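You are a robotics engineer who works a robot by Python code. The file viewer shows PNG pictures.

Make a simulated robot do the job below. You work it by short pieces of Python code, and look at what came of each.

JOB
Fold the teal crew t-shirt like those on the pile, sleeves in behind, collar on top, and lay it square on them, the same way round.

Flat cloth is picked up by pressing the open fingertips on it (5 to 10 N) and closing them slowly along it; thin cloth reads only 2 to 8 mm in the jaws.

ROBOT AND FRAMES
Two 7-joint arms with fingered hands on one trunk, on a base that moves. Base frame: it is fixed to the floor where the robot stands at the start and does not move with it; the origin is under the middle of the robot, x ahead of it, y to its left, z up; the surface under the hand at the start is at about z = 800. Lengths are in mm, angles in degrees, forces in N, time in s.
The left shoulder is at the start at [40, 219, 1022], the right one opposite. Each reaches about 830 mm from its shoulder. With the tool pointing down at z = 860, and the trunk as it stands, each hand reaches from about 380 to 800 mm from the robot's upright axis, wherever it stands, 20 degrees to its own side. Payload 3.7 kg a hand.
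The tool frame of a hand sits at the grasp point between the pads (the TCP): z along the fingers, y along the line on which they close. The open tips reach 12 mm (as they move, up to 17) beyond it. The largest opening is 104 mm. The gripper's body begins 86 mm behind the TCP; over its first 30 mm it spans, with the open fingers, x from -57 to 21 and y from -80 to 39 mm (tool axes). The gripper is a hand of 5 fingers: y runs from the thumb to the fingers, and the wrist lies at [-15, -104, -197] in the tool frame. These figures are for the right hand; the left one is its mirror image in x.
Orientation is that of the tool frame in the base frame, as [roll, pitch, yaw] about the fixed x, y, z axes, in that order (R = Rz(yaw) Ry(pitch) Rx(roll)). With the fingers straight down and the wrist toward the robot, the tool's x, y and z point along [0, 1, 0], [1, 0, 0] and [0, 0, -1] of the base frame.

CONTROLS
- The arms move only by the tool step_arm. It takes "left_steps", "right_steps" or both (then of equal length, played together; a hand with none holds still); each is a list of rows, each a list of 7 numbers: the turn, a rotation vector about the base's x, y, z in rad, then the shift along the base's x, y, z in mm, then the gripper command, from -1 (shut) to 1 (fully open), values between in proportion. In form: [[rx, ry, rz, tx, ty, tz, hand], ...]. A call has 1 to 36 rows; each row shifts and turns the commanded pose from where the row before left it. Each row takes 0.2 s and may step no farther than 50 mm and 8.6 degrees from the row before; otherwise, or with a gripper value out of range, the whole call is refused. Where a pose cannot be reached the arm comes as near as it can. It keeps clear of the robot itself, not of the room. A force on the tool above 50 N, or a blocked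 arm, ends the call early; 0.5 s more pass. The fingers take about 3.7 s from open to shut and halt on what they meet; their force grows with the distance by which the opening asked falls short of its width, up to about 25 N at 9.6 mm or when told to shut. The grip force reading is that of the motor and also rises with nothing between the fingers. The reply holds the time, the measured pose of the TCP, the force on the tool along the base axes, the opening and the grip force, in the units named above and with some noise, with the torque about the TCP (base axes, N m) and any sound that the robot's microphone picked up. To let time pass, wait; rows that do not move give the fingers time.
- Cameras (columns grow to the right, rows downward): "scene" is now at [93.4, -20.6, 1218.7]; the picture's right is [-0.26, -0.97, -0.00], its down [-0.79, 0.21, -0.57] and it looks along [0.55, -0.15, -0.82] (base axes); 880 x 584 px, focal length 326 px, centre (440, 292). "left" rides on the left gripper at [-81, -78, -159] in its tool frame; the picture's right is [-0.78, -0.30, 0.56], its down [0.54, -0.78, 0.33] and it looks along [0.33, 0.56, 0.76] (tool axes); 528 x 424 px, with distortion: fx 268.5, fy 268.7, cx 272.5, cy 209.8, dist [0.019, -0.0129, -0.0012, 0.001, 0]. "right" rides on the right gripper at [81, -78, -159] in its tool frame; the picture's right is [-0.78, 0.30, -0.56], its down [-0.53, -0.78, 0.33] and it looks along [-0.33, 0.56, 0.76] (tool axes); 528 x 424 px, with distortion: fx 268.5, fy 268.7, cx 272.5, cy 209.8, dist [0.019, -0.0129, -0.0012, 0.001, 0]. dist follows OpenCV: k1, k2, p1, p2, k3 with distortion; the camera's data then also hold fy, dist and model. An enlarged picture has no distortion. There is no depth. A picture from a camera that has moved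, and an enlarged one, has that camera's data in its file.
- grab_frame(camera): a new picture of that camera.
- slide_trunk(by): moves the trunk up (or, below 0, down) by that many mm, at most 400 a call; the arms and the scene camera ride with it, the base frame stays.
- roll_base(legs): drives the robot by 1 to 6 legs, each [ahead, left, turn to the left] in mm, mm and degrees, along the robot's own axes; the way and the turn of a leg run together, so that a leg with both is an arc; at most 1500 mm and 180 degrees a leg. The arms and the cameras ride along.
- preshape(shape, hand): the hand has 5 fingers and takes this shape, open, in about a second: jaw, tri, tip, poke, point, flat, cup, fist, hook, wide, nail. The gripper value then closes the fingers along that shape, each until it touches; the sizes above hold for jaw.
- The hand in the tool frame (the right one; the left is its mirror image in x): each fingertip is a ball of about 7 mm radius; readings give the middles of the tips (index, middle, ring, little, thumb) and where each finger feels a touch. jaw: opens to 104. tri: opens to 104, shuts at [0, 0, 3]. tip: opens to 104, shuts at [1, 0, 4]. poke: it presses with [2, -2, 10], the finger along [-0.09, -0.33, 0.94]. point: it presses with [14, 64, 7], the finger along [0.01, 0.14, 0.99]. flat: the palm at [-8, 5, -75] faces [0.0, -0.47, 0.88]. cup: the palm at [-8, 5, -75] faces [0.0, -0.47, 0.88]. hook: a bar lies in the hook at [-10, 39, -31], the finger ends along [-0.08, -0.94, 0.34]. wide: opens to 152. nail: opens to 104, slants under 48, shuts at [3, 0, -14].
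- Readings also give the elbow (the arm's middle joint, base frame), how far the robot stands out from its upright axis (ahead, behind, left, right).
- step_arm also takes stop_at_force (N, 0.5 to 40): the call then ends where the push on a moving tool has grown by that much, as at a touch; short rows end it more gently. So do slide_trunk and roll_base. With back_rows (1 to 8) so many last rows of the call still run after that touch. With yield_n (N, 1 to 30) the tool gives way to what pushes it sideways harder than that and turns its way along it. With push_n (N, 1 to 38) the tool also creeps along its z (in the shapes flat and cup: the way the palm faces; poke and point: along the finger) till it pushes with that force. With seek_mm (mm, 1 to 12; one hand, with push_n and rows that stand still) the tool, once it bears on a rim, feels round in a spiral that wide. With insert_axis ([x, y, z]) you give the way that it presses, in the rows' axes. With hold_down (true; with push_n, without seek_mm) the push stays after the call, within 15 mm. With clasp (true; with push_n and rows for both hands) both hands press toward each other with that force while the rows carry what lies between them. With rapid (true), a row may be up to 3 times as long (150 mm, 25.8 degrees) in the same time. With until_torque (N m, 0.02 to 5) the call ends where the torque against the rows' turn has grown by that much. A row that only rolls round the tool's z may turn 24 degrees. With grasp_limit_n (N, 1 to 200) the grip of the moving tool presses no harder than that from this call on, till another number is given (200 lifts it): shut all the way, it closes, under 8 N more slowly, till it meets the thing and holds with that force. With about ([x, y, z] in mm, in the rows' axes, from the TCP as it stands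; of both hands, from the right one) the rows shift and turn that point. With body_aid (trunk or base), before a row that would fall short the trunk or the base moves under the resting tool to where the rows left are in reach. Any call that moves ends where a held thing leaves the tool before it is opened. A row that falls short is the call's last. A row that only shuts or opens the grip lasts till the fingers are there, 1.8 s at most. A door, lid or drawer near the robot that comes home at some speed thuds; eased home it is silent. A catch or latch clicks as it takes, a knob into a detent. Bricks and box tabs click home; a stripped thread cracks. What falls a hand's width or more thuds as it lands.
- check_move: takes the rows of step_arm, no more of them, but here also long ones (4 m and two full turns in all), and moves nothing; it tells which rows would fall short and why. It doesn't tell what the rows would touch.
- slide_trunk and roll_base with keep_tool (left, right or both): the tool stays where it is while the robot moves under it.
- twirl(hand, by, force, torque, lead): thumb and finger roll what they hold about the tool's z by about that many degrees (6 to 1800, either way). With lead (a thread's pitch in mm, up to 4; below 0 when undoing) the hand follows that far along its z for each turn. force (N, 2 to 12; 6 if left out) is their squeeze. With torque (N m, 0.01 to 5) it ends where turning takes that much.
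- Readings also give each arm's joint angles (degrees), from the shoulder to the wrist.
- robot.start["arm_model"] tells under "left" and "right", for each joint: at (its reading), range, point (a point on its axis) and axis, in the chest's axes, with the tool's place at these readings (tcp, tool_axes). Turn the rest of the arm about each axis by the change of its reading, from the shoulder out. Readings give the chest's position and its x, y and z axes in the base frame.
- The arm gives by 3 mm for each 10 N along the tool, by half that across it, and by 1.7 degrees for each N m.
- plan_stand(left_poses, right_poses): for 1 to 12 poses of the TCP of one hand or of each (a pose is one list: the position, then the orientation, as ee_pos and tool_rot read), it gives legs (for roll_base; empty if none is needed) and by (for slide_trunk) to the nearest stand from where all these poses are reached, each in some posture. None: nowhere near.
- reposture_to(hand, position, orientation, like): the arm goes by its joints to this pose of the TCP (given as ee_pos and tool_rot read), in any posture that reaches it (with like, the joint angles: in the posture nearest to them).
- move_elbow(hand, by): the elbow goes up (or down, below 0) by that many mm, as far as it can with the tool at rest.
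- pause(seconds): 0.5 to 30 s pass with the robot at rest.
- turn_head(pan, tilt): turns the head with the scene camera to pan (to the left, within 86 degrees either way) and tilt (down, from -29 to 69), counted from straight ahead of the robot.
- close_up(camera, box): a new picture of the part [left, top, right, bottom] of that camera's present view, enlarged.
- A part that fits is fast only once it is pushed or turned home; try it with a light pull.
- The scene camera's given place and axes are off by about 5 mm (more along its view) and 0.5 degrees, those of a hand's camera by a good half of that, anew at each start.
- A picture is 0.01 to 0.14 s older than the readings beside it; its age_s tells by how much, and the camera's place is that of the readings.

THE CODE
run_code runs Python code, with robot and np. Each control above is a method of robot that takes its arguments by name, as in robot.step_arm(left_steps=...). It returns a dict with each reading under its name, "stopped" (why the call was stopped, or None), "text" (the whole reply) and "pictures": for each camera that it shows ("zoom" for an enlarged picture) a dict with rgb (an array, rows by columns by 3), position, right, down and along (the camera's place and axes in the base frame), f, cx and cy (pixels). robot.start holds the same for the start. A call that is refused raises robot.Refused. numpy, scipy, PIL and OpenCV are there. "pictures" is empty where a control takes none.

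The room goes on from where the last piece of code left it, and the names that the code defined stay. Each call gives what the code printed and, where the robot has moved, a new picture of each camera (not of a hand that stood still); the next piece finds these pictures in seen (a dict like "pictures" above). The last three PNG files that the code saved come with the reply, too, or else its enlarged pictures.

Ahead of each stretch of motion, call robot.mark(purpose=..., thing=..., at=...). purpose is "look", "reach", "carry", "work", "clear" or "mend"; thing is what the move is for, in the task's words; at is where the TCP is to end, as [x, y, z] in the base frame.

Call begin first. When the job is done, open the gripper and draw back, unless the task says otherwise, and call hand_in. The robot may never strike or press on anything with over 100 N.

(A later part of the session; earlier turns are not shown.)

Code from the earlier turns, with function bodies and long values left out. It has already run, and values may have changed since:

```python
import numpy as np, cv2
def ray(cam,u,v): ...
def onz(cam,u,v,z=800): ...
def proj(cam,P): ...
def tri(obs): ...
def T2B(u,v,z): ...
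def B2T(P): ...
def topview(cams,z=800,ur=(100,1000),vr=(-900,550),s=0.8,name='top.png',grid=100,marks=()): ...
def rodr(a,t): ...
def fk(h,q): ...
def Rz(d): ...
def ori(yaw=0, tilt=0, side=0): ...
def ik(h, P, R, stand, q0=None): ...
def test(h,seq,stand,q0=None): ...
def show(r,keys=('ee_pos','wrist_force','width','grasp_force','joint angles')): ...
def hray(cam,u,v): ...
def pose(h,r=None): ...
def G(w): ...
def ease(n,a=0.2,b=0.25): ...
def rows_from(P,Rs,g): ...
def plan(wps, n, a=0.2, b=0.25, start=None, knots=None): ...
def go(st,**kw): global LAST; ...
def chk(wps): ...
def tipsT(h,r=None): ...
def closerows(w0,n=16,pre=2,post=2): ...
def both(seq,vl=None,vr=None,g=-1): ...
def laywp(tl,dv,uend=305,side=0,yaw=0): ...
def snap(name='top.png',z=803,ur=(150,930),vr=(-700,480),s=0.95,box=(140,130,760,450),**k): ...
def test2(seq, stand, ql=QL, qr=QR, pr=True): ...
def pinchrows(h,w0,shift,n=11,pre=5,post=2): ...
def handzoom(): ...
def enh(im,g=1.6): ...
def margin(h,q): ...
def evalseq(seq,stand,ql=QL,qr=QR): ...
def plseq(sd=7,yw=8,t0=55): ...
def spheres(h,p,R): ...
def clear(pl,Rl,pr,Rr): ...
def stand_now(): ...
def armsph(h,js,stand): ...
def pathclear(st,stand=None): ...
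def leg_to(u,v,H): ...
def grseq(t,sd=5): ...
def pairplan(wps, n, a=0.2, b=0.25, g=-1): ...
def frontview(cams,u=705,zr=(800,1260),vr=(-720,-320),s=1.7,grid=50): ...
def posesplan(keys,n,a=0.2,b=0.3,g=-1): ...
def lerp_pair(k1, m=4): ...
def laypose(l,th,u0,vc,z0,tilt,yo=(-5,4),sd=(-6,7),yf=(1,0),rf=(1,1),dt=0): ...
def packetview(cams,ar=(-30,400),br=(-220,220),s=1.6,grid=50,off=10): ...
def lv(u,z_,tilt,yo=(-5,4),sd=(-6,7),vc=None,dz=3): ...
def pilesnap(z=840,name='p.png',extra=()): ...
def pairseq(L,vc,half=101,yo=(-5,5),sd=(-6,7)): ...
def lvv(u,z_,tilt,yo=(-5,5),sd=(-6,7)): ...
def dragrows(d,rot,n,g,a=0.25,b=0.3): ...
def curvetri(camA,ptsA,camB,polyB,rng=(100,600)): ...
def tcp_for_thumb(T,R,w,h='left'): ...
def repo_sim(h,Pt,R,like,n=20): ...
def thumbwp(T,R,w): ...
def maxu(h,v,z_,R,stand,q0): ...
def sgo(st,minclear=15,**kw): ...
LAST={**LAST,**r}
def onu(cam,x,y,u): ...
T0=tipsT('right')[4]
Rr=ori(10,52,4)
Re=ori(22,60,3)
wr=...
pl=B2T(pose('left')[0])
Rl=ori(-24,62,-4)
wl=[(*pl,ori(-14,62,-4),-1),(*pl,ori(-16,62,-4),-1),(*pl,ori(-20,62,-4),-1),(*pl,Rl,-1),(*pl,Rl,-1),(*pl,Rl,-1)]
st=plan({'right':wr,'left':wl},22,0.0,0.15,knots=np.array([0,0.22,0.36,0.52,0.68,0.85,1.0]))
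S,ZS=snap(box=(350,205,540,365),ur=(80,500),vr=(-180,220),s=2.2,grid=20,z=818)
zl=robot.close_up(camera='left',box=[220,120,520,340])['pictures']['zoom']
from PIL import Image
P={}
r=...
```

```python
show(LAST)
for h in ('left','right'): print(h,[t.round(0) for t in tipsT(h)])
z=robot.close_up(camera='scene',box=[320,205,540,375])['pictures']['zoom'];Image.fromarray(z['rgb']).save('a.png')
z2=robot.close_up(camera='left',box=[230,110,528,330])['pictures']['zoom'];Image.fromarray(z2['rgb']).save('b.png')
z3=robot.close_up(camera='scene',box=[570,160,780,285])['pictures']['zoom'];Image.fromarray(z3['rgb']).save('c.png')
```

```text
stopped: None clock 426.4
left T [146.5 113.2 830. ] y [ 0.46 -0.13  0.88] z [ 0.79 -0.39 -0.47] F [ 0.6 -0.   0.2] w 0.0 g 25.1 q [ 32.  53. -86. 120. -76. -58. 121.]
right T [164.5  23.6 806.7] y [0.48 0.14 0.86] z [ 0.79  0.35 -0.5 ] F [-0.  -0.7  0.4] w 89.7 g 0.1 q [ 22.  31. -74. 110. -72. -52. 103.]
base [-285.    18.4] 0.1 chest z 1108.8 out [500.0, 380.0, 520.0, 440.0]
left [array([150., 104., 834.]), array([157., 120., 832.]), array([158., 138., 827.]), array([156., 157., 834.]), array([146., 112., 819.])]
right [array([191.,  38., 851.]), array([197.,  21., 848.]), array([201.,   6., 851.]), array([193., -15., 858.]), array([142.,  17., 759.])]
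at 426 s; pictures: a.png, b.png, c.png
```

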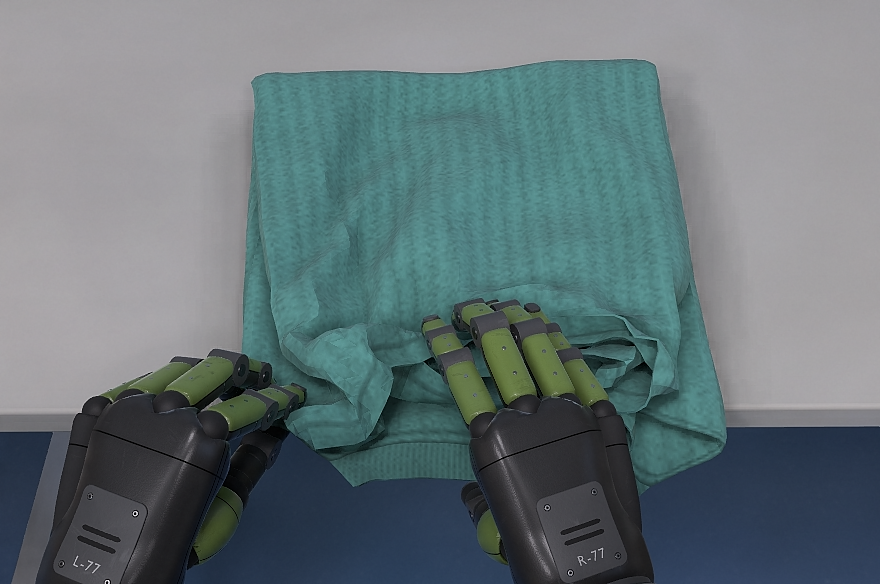

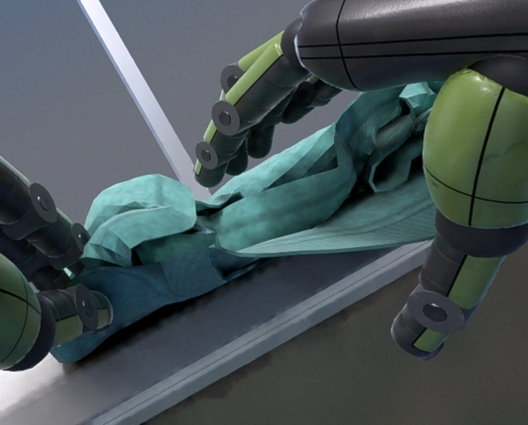

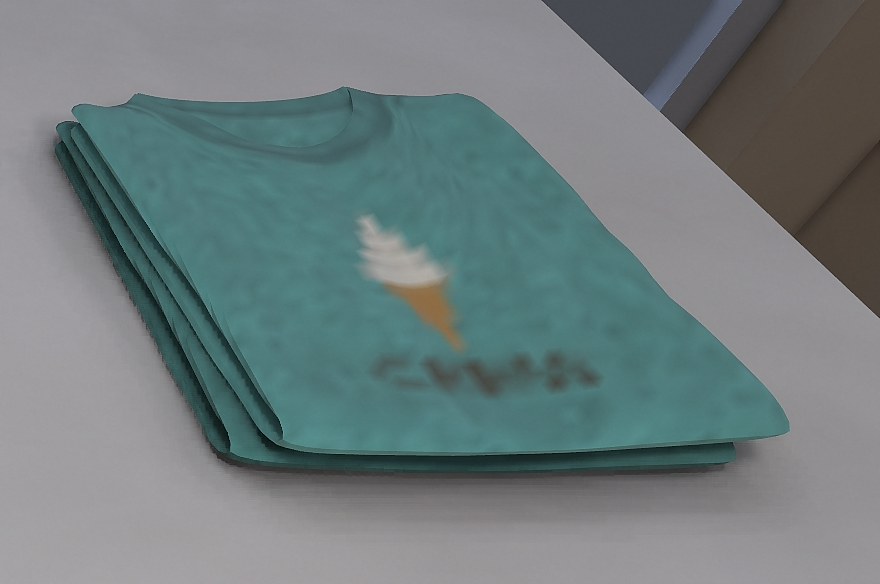

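```python
Rr=ori(22,60,3)
wp=[thumbwp((141,17,788),Rr,62),thumbwp((139,17,805),Rr,24),thumbwp((137,17,812),Rr,0)]
print([np.round(w[:3]) for w in wp])
st=plan({'right':wp},14,a=0.15,b=0.2,knots=np.array([0,.33,.74,1]))
st['right_steps']+= [[0,0,0,0,0,0,-1]]*2
robot.mark(purpose='reach',thing='collar of the teal t-shirt',at=[float(x) for x in T2B(*wp[-1][:3])])
r=sgo(st,minclear=8)
for h in ('left','right'): print(h,[t.round(0) for t in tipsT(h)])
```

```text
[array([158.,  22., 823.]), array([147.,  19., 823.]), array([139.,  17., 820.])]
clear 30
stopped: None clock 430.6
left T [146.5 113.2 830.1] y [ 0.46 -0.13  0.88] z [ 0.79 -0.39 -0.47] F [ 0.6 -0.2  0.1] w 0.0 g 24.8 q [ 32.  53. -86. 120. -76. -58. 121.]
right T [138.7  17.3 819.8] y [0.48 0.15 0.86] z [ 0.79  0.35 -0.5 ] F [ 0.1 -0.7  0.2] w 0.0 g 25.0 q [ 20.  34. -74. 116. -72. -53. 100.]
base [-285.    18.4] 0.1 chest z 1108.8 out [460.0, 380.0, 520.0, 450.0]
left [array([150., 104., 834.]), array([157., 120., 832.]), array([158., 138., 828.]), array([156., 157., 834.]), array([146., 112., 819.])]
right [array([142.,  27., 823.]), array([147.,   8., 819.]), array([151.,  -9., 819.]), array([146., -27., 824.]), array([141.,  19., 817.])]
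at 431 s; pictures: scene, right
```

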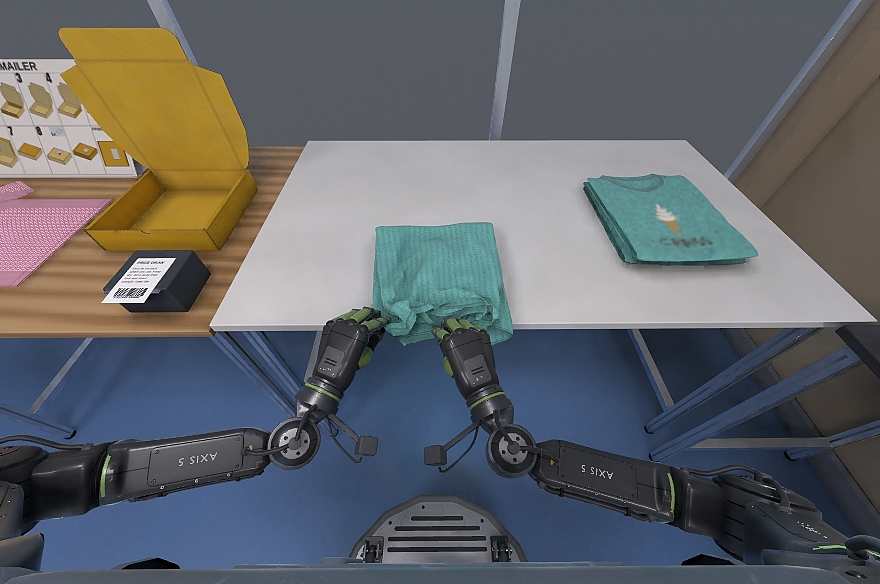

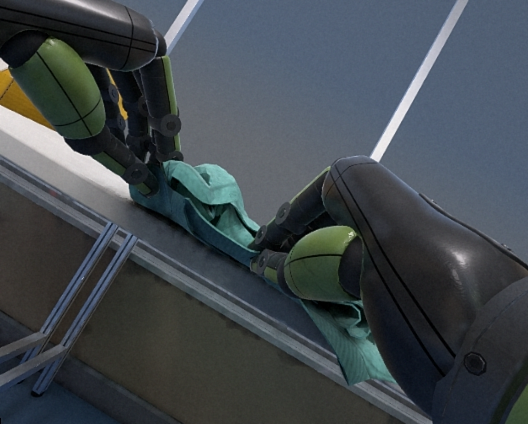

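```python
Rl=pose('left')[1];Rr=pose('right')[1]
st=plan({'left':[(121,113,858,Rl,-1)],'right':[(106,17,860,Rr,-1)]},8,a=0.3,b=0.3)
robot.mark(purpose='work',thing='collar end of the teal t-shirt',at=[float(x) for x in T2B(106,17,860)])
r=sgo(st,minclear=8)
for h in ('left','right'): print(h,[t.round(0) for t in tipsT(h)])
```

```text
clear 35
stopped: None clock 432.6
left T [120.7 112.5 858.4] y [ 0.46 -0.14  0.88] z [ 0.79 -0.39 -0.47] F [ 0.3 -0.1  0. ] w 0.0 g 24.6 q [ 31.  56. -86. 129. -74. -59. 116.]
right T [105.8  16.9 860.3] y [0.48 0.15 0.86] z [ 0.79  0.35 -0.5 ] F [ 0.4 -0.9 -0.1] w 0.0 g 25.1 q [ 18.  36. -75. 127. -68. -57.  90.]
base [-285.    18.4] 0.1 chest z 1108.4 out [430.0, 380.0, 540.0, 460.0]
left [array([125., 103., 862.]), array([132., 120., 860.]), array([133., 138., 856.]), array([130., 156., 863.]), array([119., 112., 848.])]
right [array([109.,  26., 863.]), array([114.,   7., 859.]), array([118.,  -9., 859.]), array([113., -27., 865.]), array([108.,  19., 857.])]
at 433 s; pictures: scene, right, left
```

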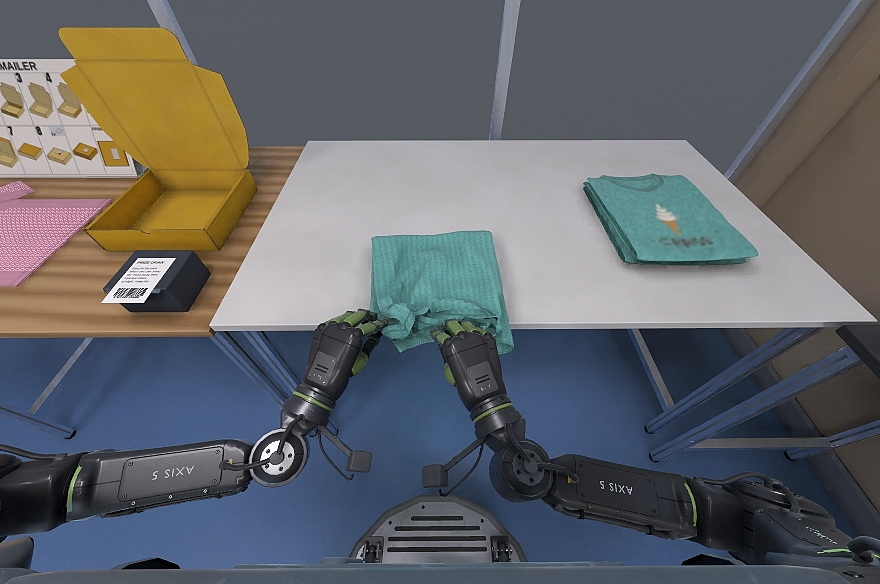

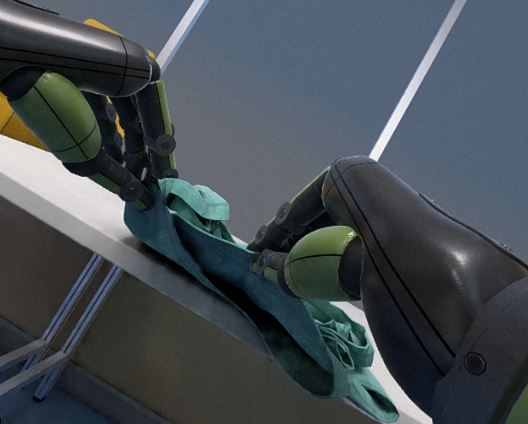

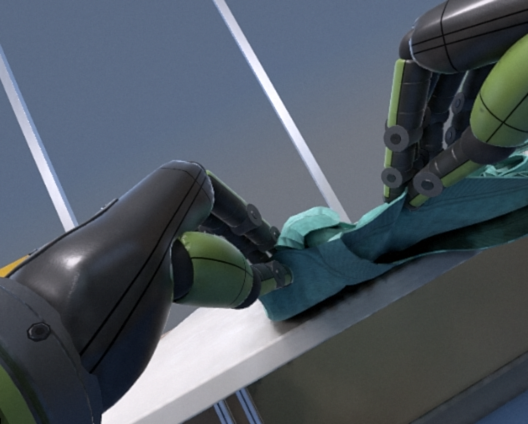

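```python
zs=robot.close_up(camera='scene',box=[330,250,540,390])['pictures']['zoom'];Image.fromarray(zs['rgb']).save('a.png')
zl=robot.close_up(camera='left',box=[220,150,528,380])['pictures']['zoom'];Image.fromarray(zl['rgb']).resize((1056,848),Image.LANCZOS).save('b.png')
zr=robot.close_up(camera='right',box=[70,130,410,424])['pictures']['zoom'];Image.fromarray(zr['rgb']).resize((1056,848),Image.LANCZOS).save('c.png')
print(zl['rgb'].shape,zr['rgb'].shape)
```

```text
(425, 528, 3) (425, 528, 3)
at 433 s; pictures: a.png, b.png, c.png
```

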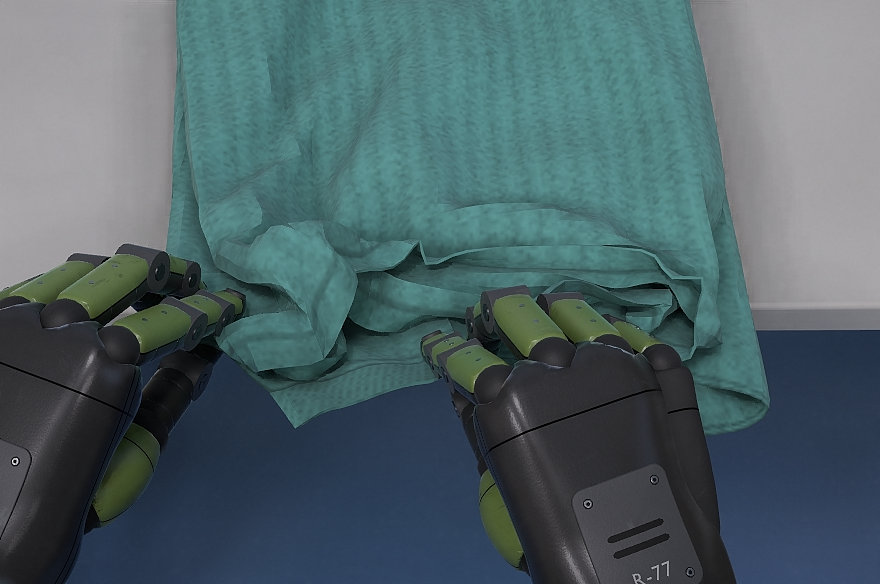

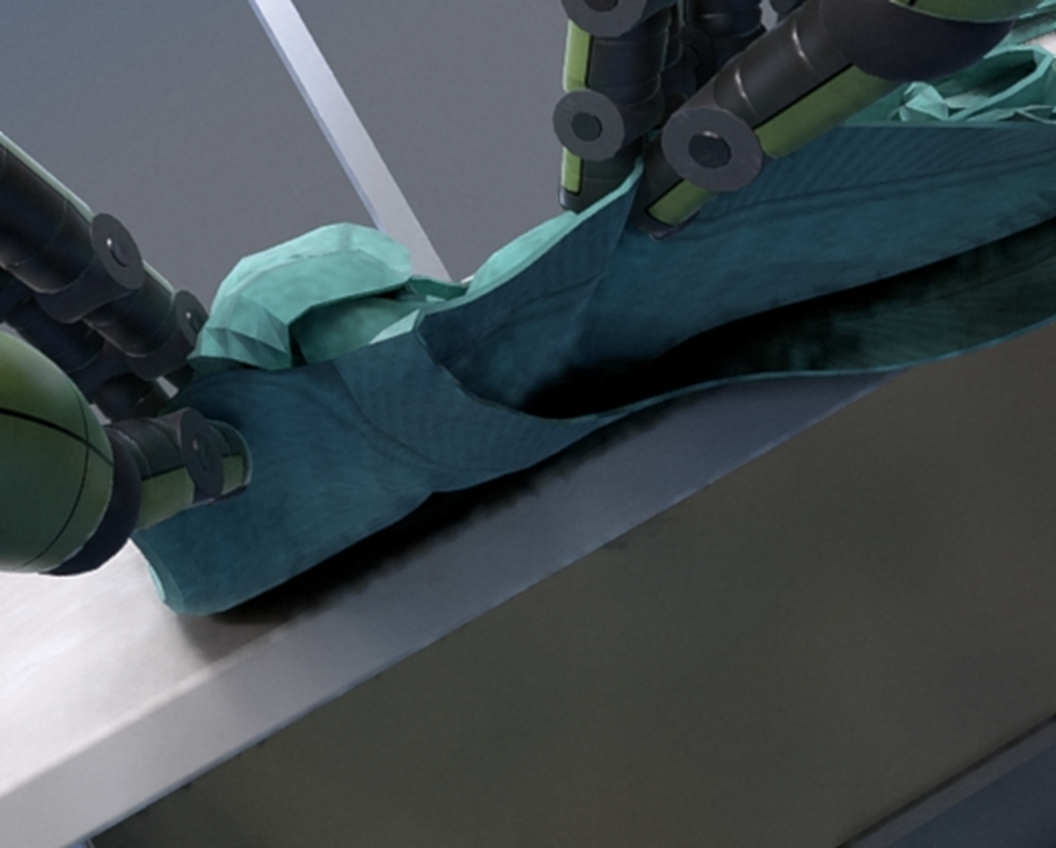

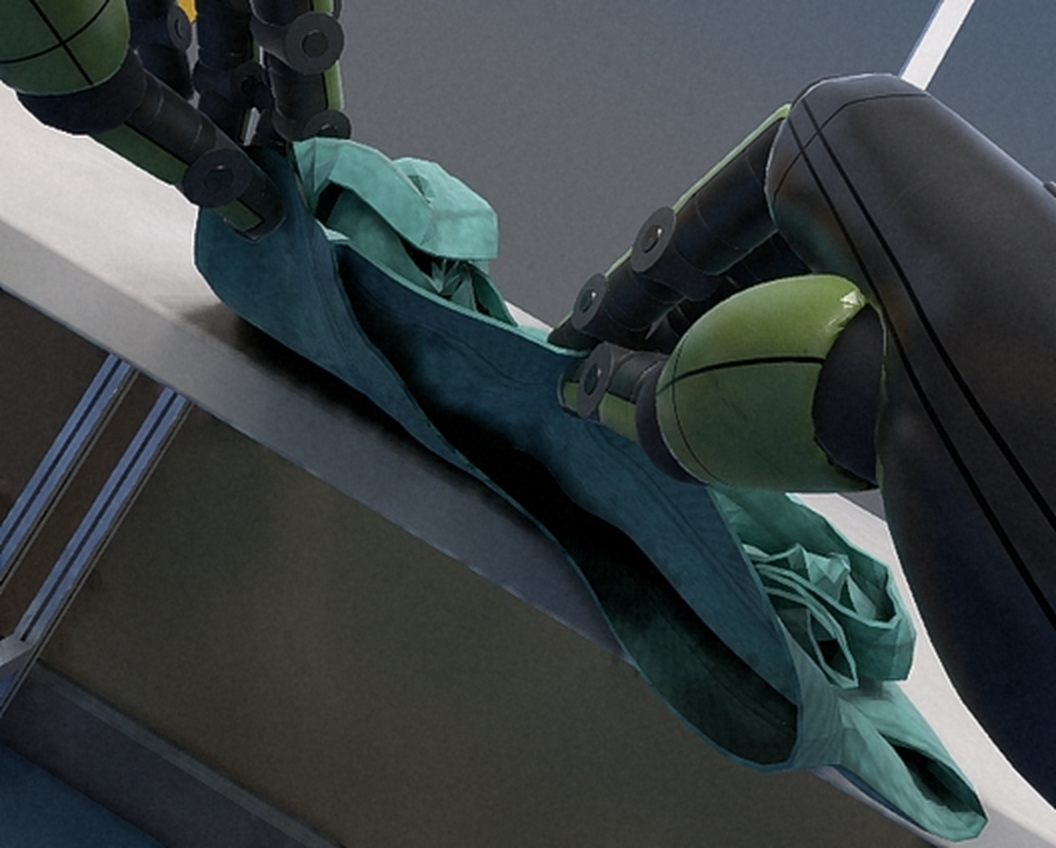

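```python
print('collar tip L',tri([(zs,296,427),(zl,209,157.5),(zr,167.5,121.5)]))
print('hem corner L',tri([(zs,213,338),(zl,95,180),(zr,147,72)]))
print('hem pt',tri([(zs,357,288),(zl,205,135),(zr,248,128)]))
for p in [(200,205),(215,262),(255,372),(325,362),(357,288),(320,222),(415,245)]:
    print(p,[onz(zs,*p,z).round(0) for z in (835,860)])
```

```text
collar tip L (array([ 88.00906956,  57.6965715 , 858.73923654]), [array([6.1, 4.8]), array([-12.1,   2.7]), array([3.2, 1.2])])
hem corner L (array([129.34984745,  81.26656059, 869.56662759]), [array([5.9, 2.6]), array([-10.4,  -0.4]), array([1.4, 3.3])])
hem pt (array([139.66869369,  23.14960366, 866.64632809]), [array([3.5, 3.1]), array([-10.7,  -6.7]), array([-1.9,  7.2])])
(200, 205) [array([227.,  79., 835.]), array([206.,  79., 860.])]
(215, 262) [array([194.,  78., 835.]), array([175.,  77., 860.])]
(255, 372) [array([134.,  70., 835.]), array([118.,  70., 860.])]
(325, 362) [array([131.,  42., 835.]), array([115.,  43., 860.])]
(357, 288) [array([164.,  21., 835.]), array([146.,  23., 860.])]
(320, 222) [array([203.,  29., 835.]), array([184.,  31., 860.])]
(415, 245) [array([180.,  -9., 835.]), array([161.,  -5., 860.])]
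at 433 s; pictures: none, as the robot has not moved
```

```python
for n,o in [('collar tip L',[(zs,296,427),(zl,209,157.5),(zr,167.5,121.5)]),('hem corner',[(zs,213,338),(zl,95,180),(zr,147,72)])]:
    print(n,B2T(tri(o)[0]).round(0),B2T(tri(o[1:])[0]).round(0))
for p in [(200,205),(215,262),(255,372),(325,362),(357,288),(320,222),(415,245),(170,230),(700,278),(718,345),(690,358),(655,335),(768,405),(730,215)]:
    print(p,[B2T(onz(zs,*p,z)).round(0) for z in (800,830,860)])
for h in ('left','right'):
    print(h,[proj(zs,T2B(*t)).round(0) for t in tipsT(h)])
```

```text
collar tip L [ 70.  79. 859.] [ 62.  77. 859.]
hem corner [104. 112. 870.] [ 94. 109. 869.]
(200, 205) [array([227., 145., 800.]), array([203., 137., 830.]), array([178., 130., 860.])]
(215, 262) [array([192., 133., 800.]), array([170., 127., 830.]), array([148., 120., 860.])]
(255, 372) [array([133., 109., 800.]), array([114., 104., 830.]), array([ 95.,  99., 860.])]
(325, 362) [array([138.,  79., 800.]), array([119.,  75., 830.]), array([100.,  72., 860.])]
(357, 288) [array([177.,  66., 800.]), array([156.,  64., 830.]), array([135.,  61., 860.])]
(320, 222) [array([216.,  86., 800.]), array([193.,  82., 830.]), array([169.,  78., 860.])]
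(415, 245) [array([202.,  40., 800.]), array([179.,  39., 830.]), array([157.,  38., 860.])]
(170, 230) [array([211., 157., 800.]), array([188., 149., 830.]), array([165., 141., 860.])]
(700, 278) [array([183., -92., 800.]), array([161., -86., 830.]), array([140., -79., 860.])]
(718, 345) [array([146., -96., 800.]), array([127., -89., 830.]), array([107., -82., 860.])]
(690, 358) [array([139., -83., 800.]), array([120., -77., 830.]), array([101., -71., 860.])]
(655, 335) [array([151., -68., 800.]), array([132., -63., 830.]), array([112., -58., 860.])]
(768, 405) [array([ 115., -114.,  800.]), array([  98., -106.,  830.]), array([ 80., -98., 860.])]
(730, 215) [array([ 220., -111.,  800.]), array([ 196., -103.,  830.]), array([172., -96., 860.])]
left [array([250., 306.]), array([212., 295.]), array([170., 298.]), array([119., 294.]), array([231., 338.])]
right [array([442., 337.]), array([490., 332.]), array([531., 324.]), array([578., 327.]), array([462., 349.])]
at 433 s; pictures: none, as the robot has not moved
```

```python
print([ (j['range']) for j in robot.start['arm_model']['left']['joints']] if 'joints' in robot.start['arm_model']['left'] else robot.start['arm_model']['left'])
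s0=stand_now();print(s0)
for dz in (0,-60,-120,-180):
    out=[]
    for t in (62,70,78,86):
        for yw in (-24,-35):
            R=ori(yw,t,-4);p=tcp_for_thumb((148,98,780),R,96)
            q,e,ea,js=ik('left',T2B(*p),R,(s0[0],s0[1],s0[2],s0[3]+dz),LAST['left_joint angles'])
            out.append('t%d y%d e%.0f/%.0f j6 %.0f j7 %.0f'%(t,yw,e,ea,q[5],q[6]))
    print(dz,out)
```

```text
{'at': [118.04, 21.69, -79.55, 82.81, 81.0, -96.03, 59.93], 'range': [[-66.0, 170.0], [-23.0, 147.0], [-147.0, 147.0], [2.0, 144.0], [-164.0, 164.0], [-115.0, 115.0], [-172.0, 172.0]], 'point': [[38.6, 151.8, 0.5], [38.6, 220.4, 0.4], [116.5, 255.6, 42.0], [303.2, 319.5, 145.8], [350.3, 248.5, 189.7], [417.2, 77.3, 266.2], [450.2, 77.2, 222.2]], 'axis': [[0.0, -1.0, 0.0012], [-0.4714, 0.001, 0.8819], [-0.8195, -0.37, -0.4376], [0.5226, -0.1695, -0.8355], [-0.3358, 0.8599, -0.3844], [-0.6923, -0.502, -0.5184], [-0.5999, 0.0012, 0.8]], 'slides': [False, False, False, False, False, False, False], 'tcp': [521.2, 62.0, 68.8], 'tool_axes': [[-0.0001, 1.0, -0.0016], [1.0, 0.0001, -0.0024], [-0.0024, -0.0016, -1.0]]}
(np.float64(-284.9999558306985), np.float64(18.42050966992716), np.float64(0.09999999999999964), 1108.4)
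0 ['t62 y-24 e0/0 j6 -55 j7 119', 't62 y-35 e0/0 j6 -45 j7 135', 't70 y-24 e0/0 j6 -61 j7 128', 't70 y-35 e0/0 j6 -54 j7 143', 't78 y-24 e0/0 j6 -69 j7 134', 't78 y-35 e0/0 j6 -64 j7 148', 't86 y-24 e0/0 j6 -78 j7 139', 't86 y-35 e0/0 j6 -74 j7 152']
-60 ['t62 y-24 e0/0 j6 -55 j7 110', 't62 y-35 e0/0 j6 -41 j7 124', 't70 y-24 e0/0 j6 -58 j7 119', 't70 y-35 e0/0 j6 -49 j7 135', 't78 y-24 e0/0 j6 -64 j7 126', 't78 y-35 e0/0 j6 -58 j7 142', 't86 y-24 e0/0 j6 -72 j7 132', 't86 y-35 e0/0 j6 -67 j7 147']
-120 ['t62 y-24 e0/0 j6 -57 j7 102', 't62 y-35 e0/0 j6 -41 j7 114', 't70 y-24 e0/0 j6 -58 j7 109', 't70 y-35 e0/0 j6 -45 j7 125', 't78 y-24 e0/0 j6 -61 j7 117', 't78 y-35 e0/0 j6 -52 j7 135', 't86 y-24 e0/0 j6 -67 j7 124', 't86 y-35 e0/0 j6 -61 j7 141']
-180 ['t62 y-24 e0/0 j6 -60 j7 95', 't62 y-35 e0/0 j6 -42 j7 106', 't70 y-24 e0/0 j6 -59 j7 101', 't70 y-35 e0/0 j6 -43 j7 116', 't78 y-24 e0/0 j6 -60 j7 108', 't78 y-35 e0/0 j6 -48 j7 126', 't86 y-24 e0/0 j6 -63 j7 116', 't86 y-35 e0/0 j6 -55 j7 134']
at 433 s; pictures: none, as the robot has not moved
```

```python
R1=ori(-24,66,-4);R2=ori(-24,78,-4)
wp=[thumbwp((112,113,830),R1,32),thumbwp((112,106,785),R2,98)]
print([np.round(w[:3]) for w in wp])
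st=plan({'left':wp},17,a=0.1,b=0.15,knots=np.array([0,.34,1]))
robot.mark(purpose='reach',thing='left shoulder and hem of the teal t-shirt',at=[float(x) for x in T2B(*wp[-1][:3])])
r=sgo(st,minclear=8)
for h in ('left','right'): print(h,[t.round(0) for t in tipsT(h)])
def look3(bs=[330,250,540,390],bl=[220,150,528,380],br=[70,130,410,424]):
    global zs,zl,zr
    zs=robot.close_up(camera='scene',box=bs)['pictures']['zoom'];Image.fromarray(zs['rgb']).save('a.png')
    zl=robot.close_up(camera='left',box=bl)['pictures']['zoom'];Image.fromarray(zl['rgb']).resize((1056,850),Image.LANCZOS).save('b.png')
    zr=robot.close_up(camera='right',box=br)['pictures']['zoom'];Image.fromarray(zr['rgb']).resize((1056,850),Image.LANCZOS).save('c.png')
look3(bl=[190,130,528,400],br=[30,110,410,424])
```

```text
[array([120., 111., 853.]), array([122., 106., 841.])]
clear 37
stopped: None clock 436.3
left T [122.9 106.3 841. ] y [ 0.22 -0.02  0.97] z [ 0.89 -0.41 -0.21] F [ 0.3 -0.2  0. ] w 97.1 g 0.1 q [ 27.  48. -89. 112. -98. -71. 131.]
right T [105.9  16.9 860.2] y [0.48 0.15 0.86] z [ 0.79  0.35 -0.5 ] F [ 0.2 -0.8  0. ] w 0.0 g 24.6 q [ 18.  36. -75. 127. -68. -57.  90.]
base [-285.    18.4] 0.1 chest z 1108.6 out [440.0, 380.0, 500.0, 460.0]
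left [array([137.,  97., 894.]), array([143., 113., 894.]), array([148., 129., 893.]), array([137., 151., 896.]), array([112., 106., 787.])]
right [array([109.,  26., 863.]), array([114.,   7., 859.]), array([118.,  -9., 859.]), array([113., -27., 865.]), array([108.,  19., 857.])]
at 437 s; pictures: scene, left, a.png, b.png, c.png
```

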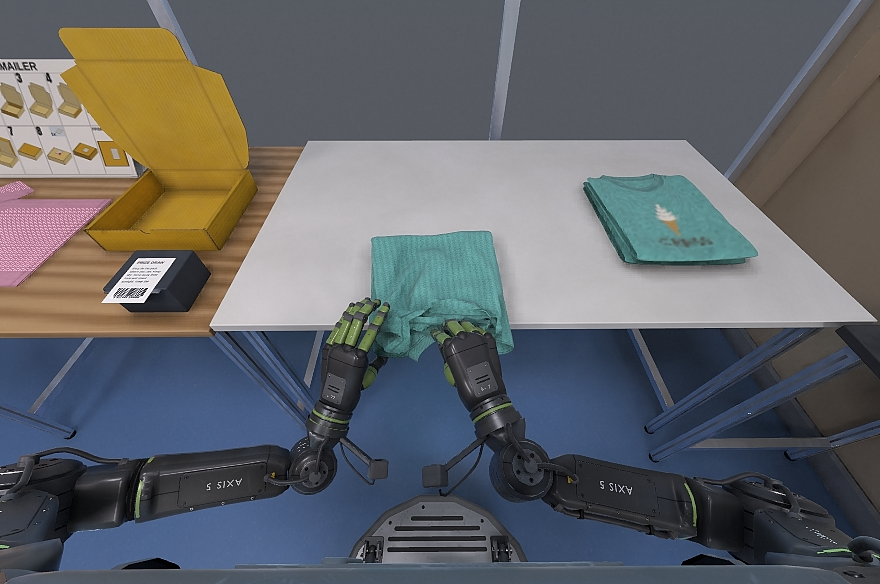

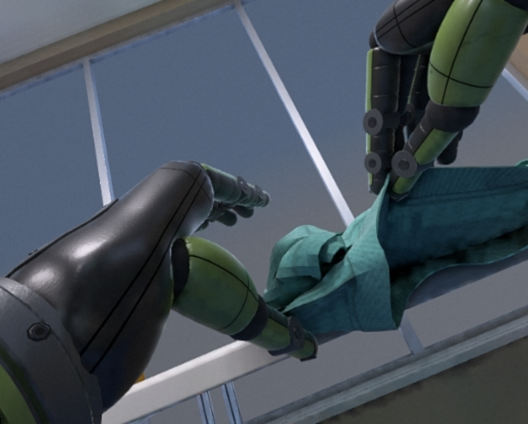

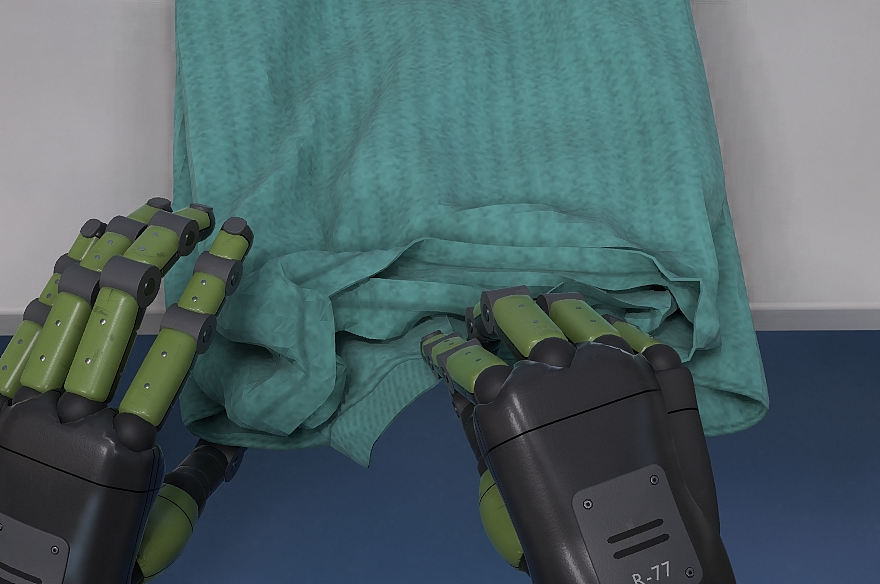

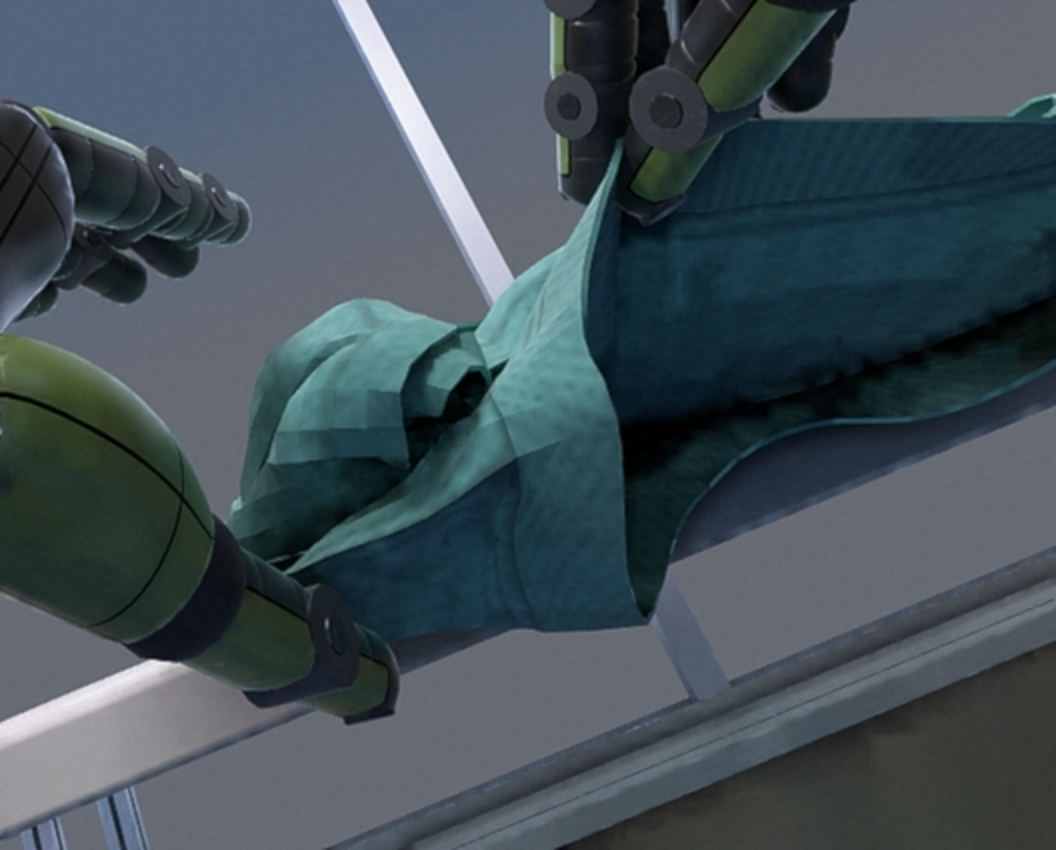

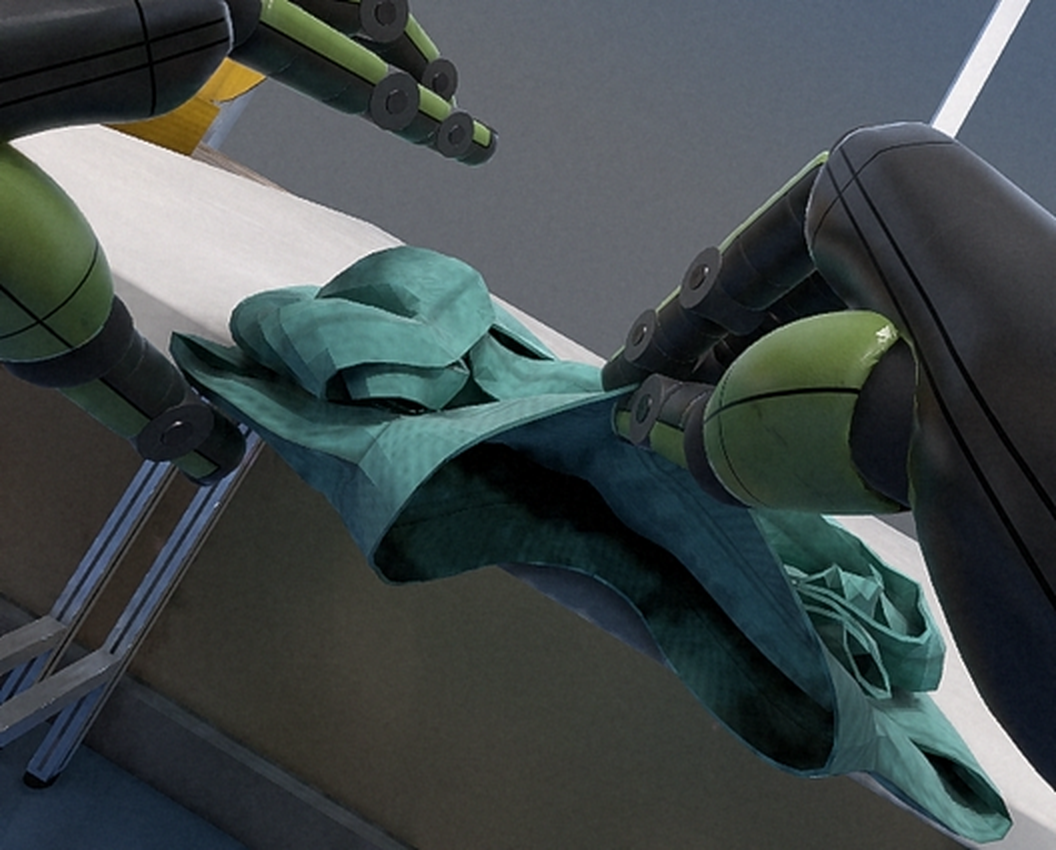

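```python
def T3(o):
    P,e=tri(o);return B2T(P).round(0),[x.tolist() for x in e]
print('shoulder corner',T3([(zs,182,420),(zr,86,168)]))
print('collar tip',T3([(zs,367,466),(zl,324,311),(zr,192,290)]))
print('seam/band',T3([(zs,332,440),(zl,258,229),(zr,180,232)]))
print('hem near corner',T3([(zs,288,437),(zr,165,199)]))
for p in [(222,380),(225,415),(288,437),(340,405),(215,300),(230,340)]:
    print(p,[B2T(onz(zs,*p,z)).round(0) for z in (810,825,840)])
print(proj(zs,T2B(112,106,787)),proj(zr,T2B(112,106,787))*2,proj(zl,T2B(112,106,787))*2)
```

```text
shoulder corner (array([101., 135., 813.]), [[-0.4, 0.3], [0.5, 0.1]])
collar tip (array([ 99.,  58., 782.]), [[4.6, -5.2], [-9.1, -13.6], [-10.9, 11.0]])
seam/band (array([ 91.,  71., 812.]), [[3.1, 3.1], [-12.4, -0.8], [3.5, 4.7]])
hem near corner (array([ 88.,  88., 824.]), [[2.3, -0.7], [-2.0, -0.7]])
(222, 380) [array([122., 121., 810.]), array([113., 118., 825.]), array([104., 115., 840.])]
(225, 415) [array([105., 118., 810.]), array([ 97., 115., 825.]), array([ 88., 112., 840.])]
(288, 437) [array([ 95.,  91., 810.]), array([ 86.,  89., 825.]), array([ 78.,  86., 840.])]
(340, 405) [array([110.,  70., 810.]), array([101.,  68., 825.]), array([ 92.,  67., 840.])]
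(215, 300) [array([164., 129., 810.]), array([154., 126., 825.]), array([143., 122., 840.])]
(230, 340) [array([143., 120., 810.]), array([133., 117., 825.]), array([123., 114., 840.])]
[261.16063956 428.37834484] [238.76947087 475.02844589] [364.51482626 660.1301732 ]
at 437 s; pictures: none, as the robot has not moved
```

```python
R2=ori(-24,78,-4)
wp=[thumbwp((127,101,769),R2,100),thumbwp((146,97,771),R2,100),thumbwp((146,97,797),R2,66),thumbwp((146,97,812),R2,25),thumbwp((146,97,816),R2,0)]
print([np.round(w[:3]) for w in wp])
st=plan({'left':wp},24,a=0.12,b=0.12,knots=np.array([0,.16,.30,.55,.83,1]))
st['left_steps']+= [[0,0,0,0,0,0,-1]]*2
robot.mark(purpose='reach',thing='left shoulder and hem of the teal t-shirt',at=[float(x) for x in T2B(*wp[-1][:3])])
r=sgo(st,minclear=8)
for h in ('left','right'): print(h,[t.round(0) for t in tipsT(h)])
look3(bl=[190,130,528,400],br=[30,110,410,424])
```

```text
[array([138., 101., 826.]), array([157.,  97., 828.]), array([153.,  97., 837.]), array([149.,  97., 832.]), array([146.,  98., 824.])]
clear 43
stopped: None clock 442.8
left T [146.   97.5 824.1] y [ 0.21 -0.02  0.98] z [ 0.89 -0.4  -0.2 ] F [ 0.3 -0.   0. ] w 9.0 g 25.0 q [ 28.  43. -88. 105. -98. -70. 134.]
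right T [105.8  16.8 860.3] y [0.48 0.15 0.86] z [ 0.79  0.35 -0.5 ] F [ 0.2 -0.9  0. ] w 0.0 g 24.9 q [ 18.  36. -75. 127. -68. -57.  90.]
base [-285.    18.4] 0.1 chest z 1108.6 out [460.0, 380.0, 490.0, 460.0]
left [array([150.,  87., 837.]), array([158., 106., 836.]), array([160., 122., 830.]), array([155., 141., 834.]), array([144.,  93., 819.])]
right [array([109.,  26., 863.]), array([114.,   7., 859.]), array([118.,  -9., 859.]), array([113., -27., 865.]), array([108.,  19., 857.])]
at 443 s; pictures: scene, left, a.png, b.png, c.png
```

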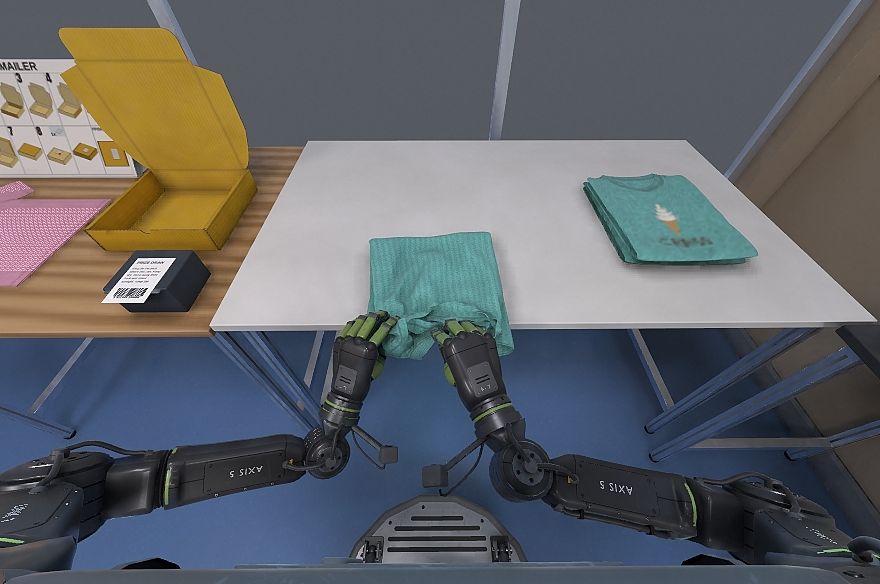

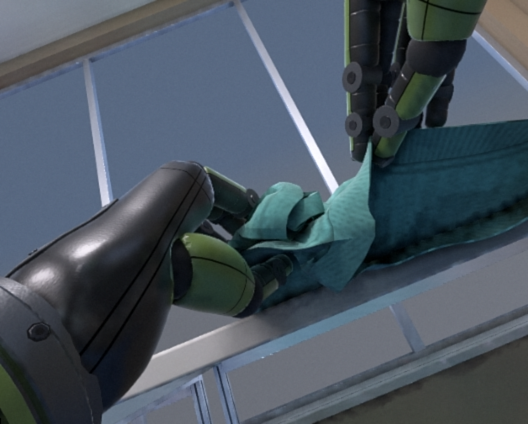

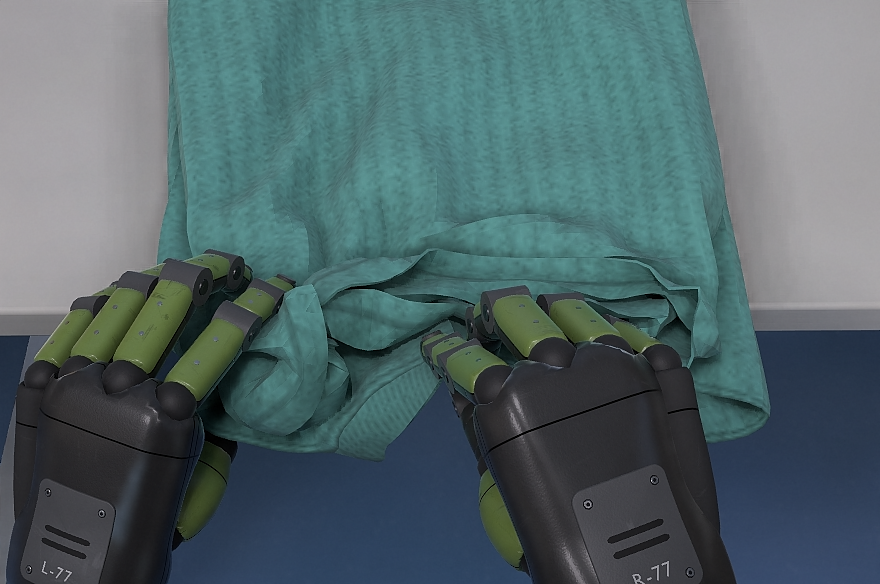

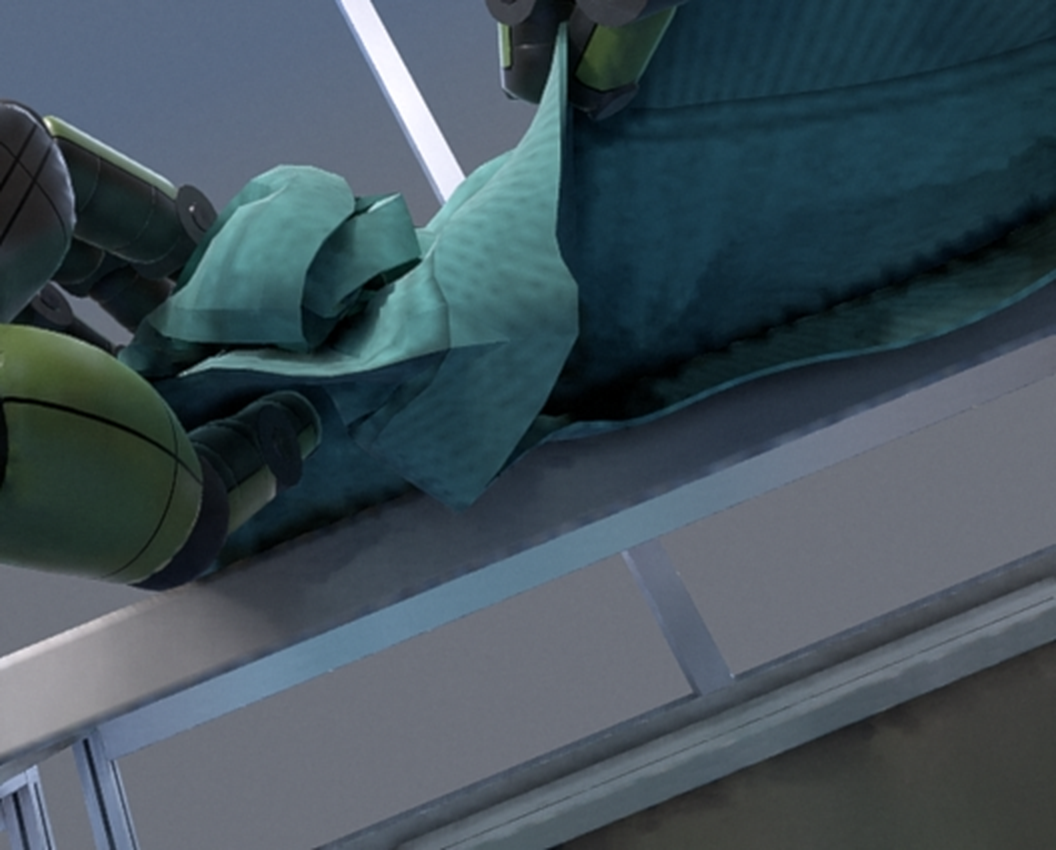

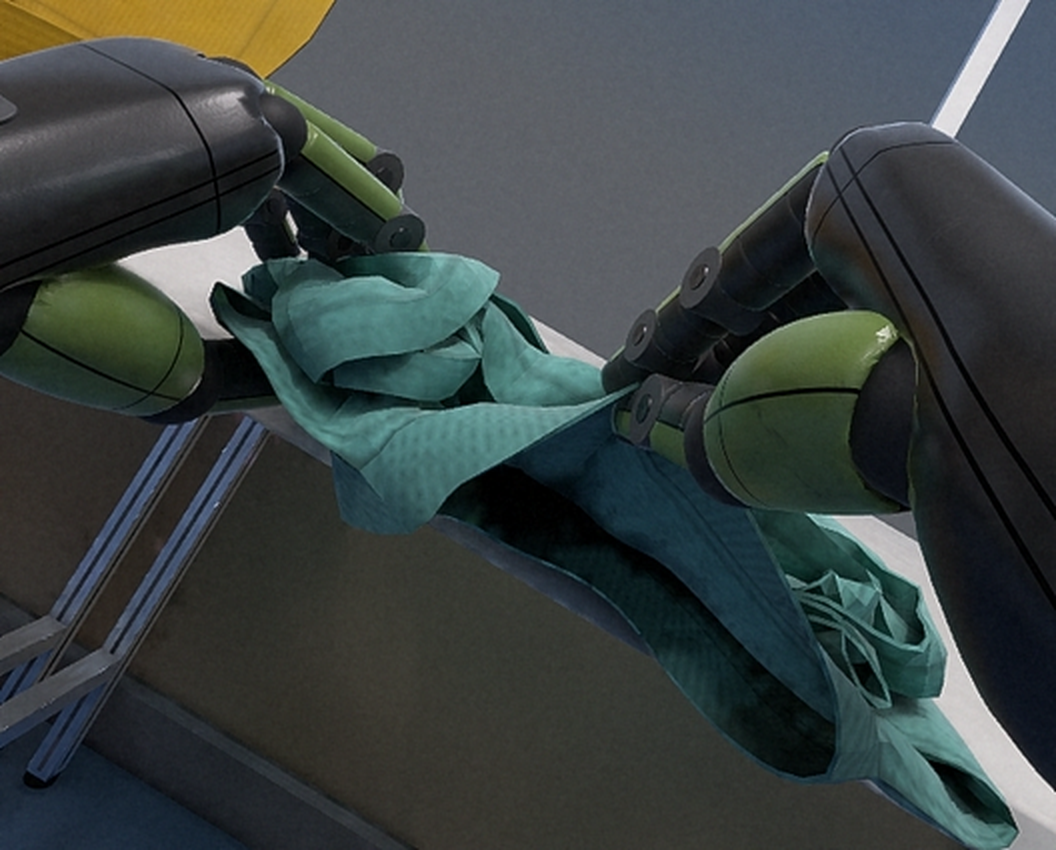

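```python
Rl=pose('left')[1];Rr=pose('right')[1]
st=plan({'left':[(125,96,850,Rl,-1)],'right':[(84,14,856,Rr,-1)]},6,a=0.3,b=0.3)
robot.mark(purpose='work',thing='collar end of the teal t-shirt',at=[float(x) for x in T2B(84,14,856)])
r=sgo(st,minclear=8)
look3(bs=[330,260,540,400],bl=[190,100,528,370],br=[110,130,490,424])
```

```text
clear 42
stopped: None clock 444.6
left T [124.6  95.9 850. ] y [ 0.21 -0.02  0.98] z [ 0.89 -0.4  -0.2 ] F [ 0.5  0.  -0.2] w 8.5 g 25.1 q [ 27.  46. -87. 113. -97. -70. 128.]
right T [ 83.8  13.4 855.6] y [0.48 0.15 0.86] z [ 0.79  0.35 -0.5 ] F [ 0.1 -0.8  0.1] w 0.0 g 25.3 q [ 15.  37. -77. 129. -72. -58.  91.]
base [-285.    18.4] 0.1 chest z 1108.6 out [440.0, 380.0, 500.0, 460.0]
at 445 s; pictures: scene, right, left, a.png, b.png, c.png
```

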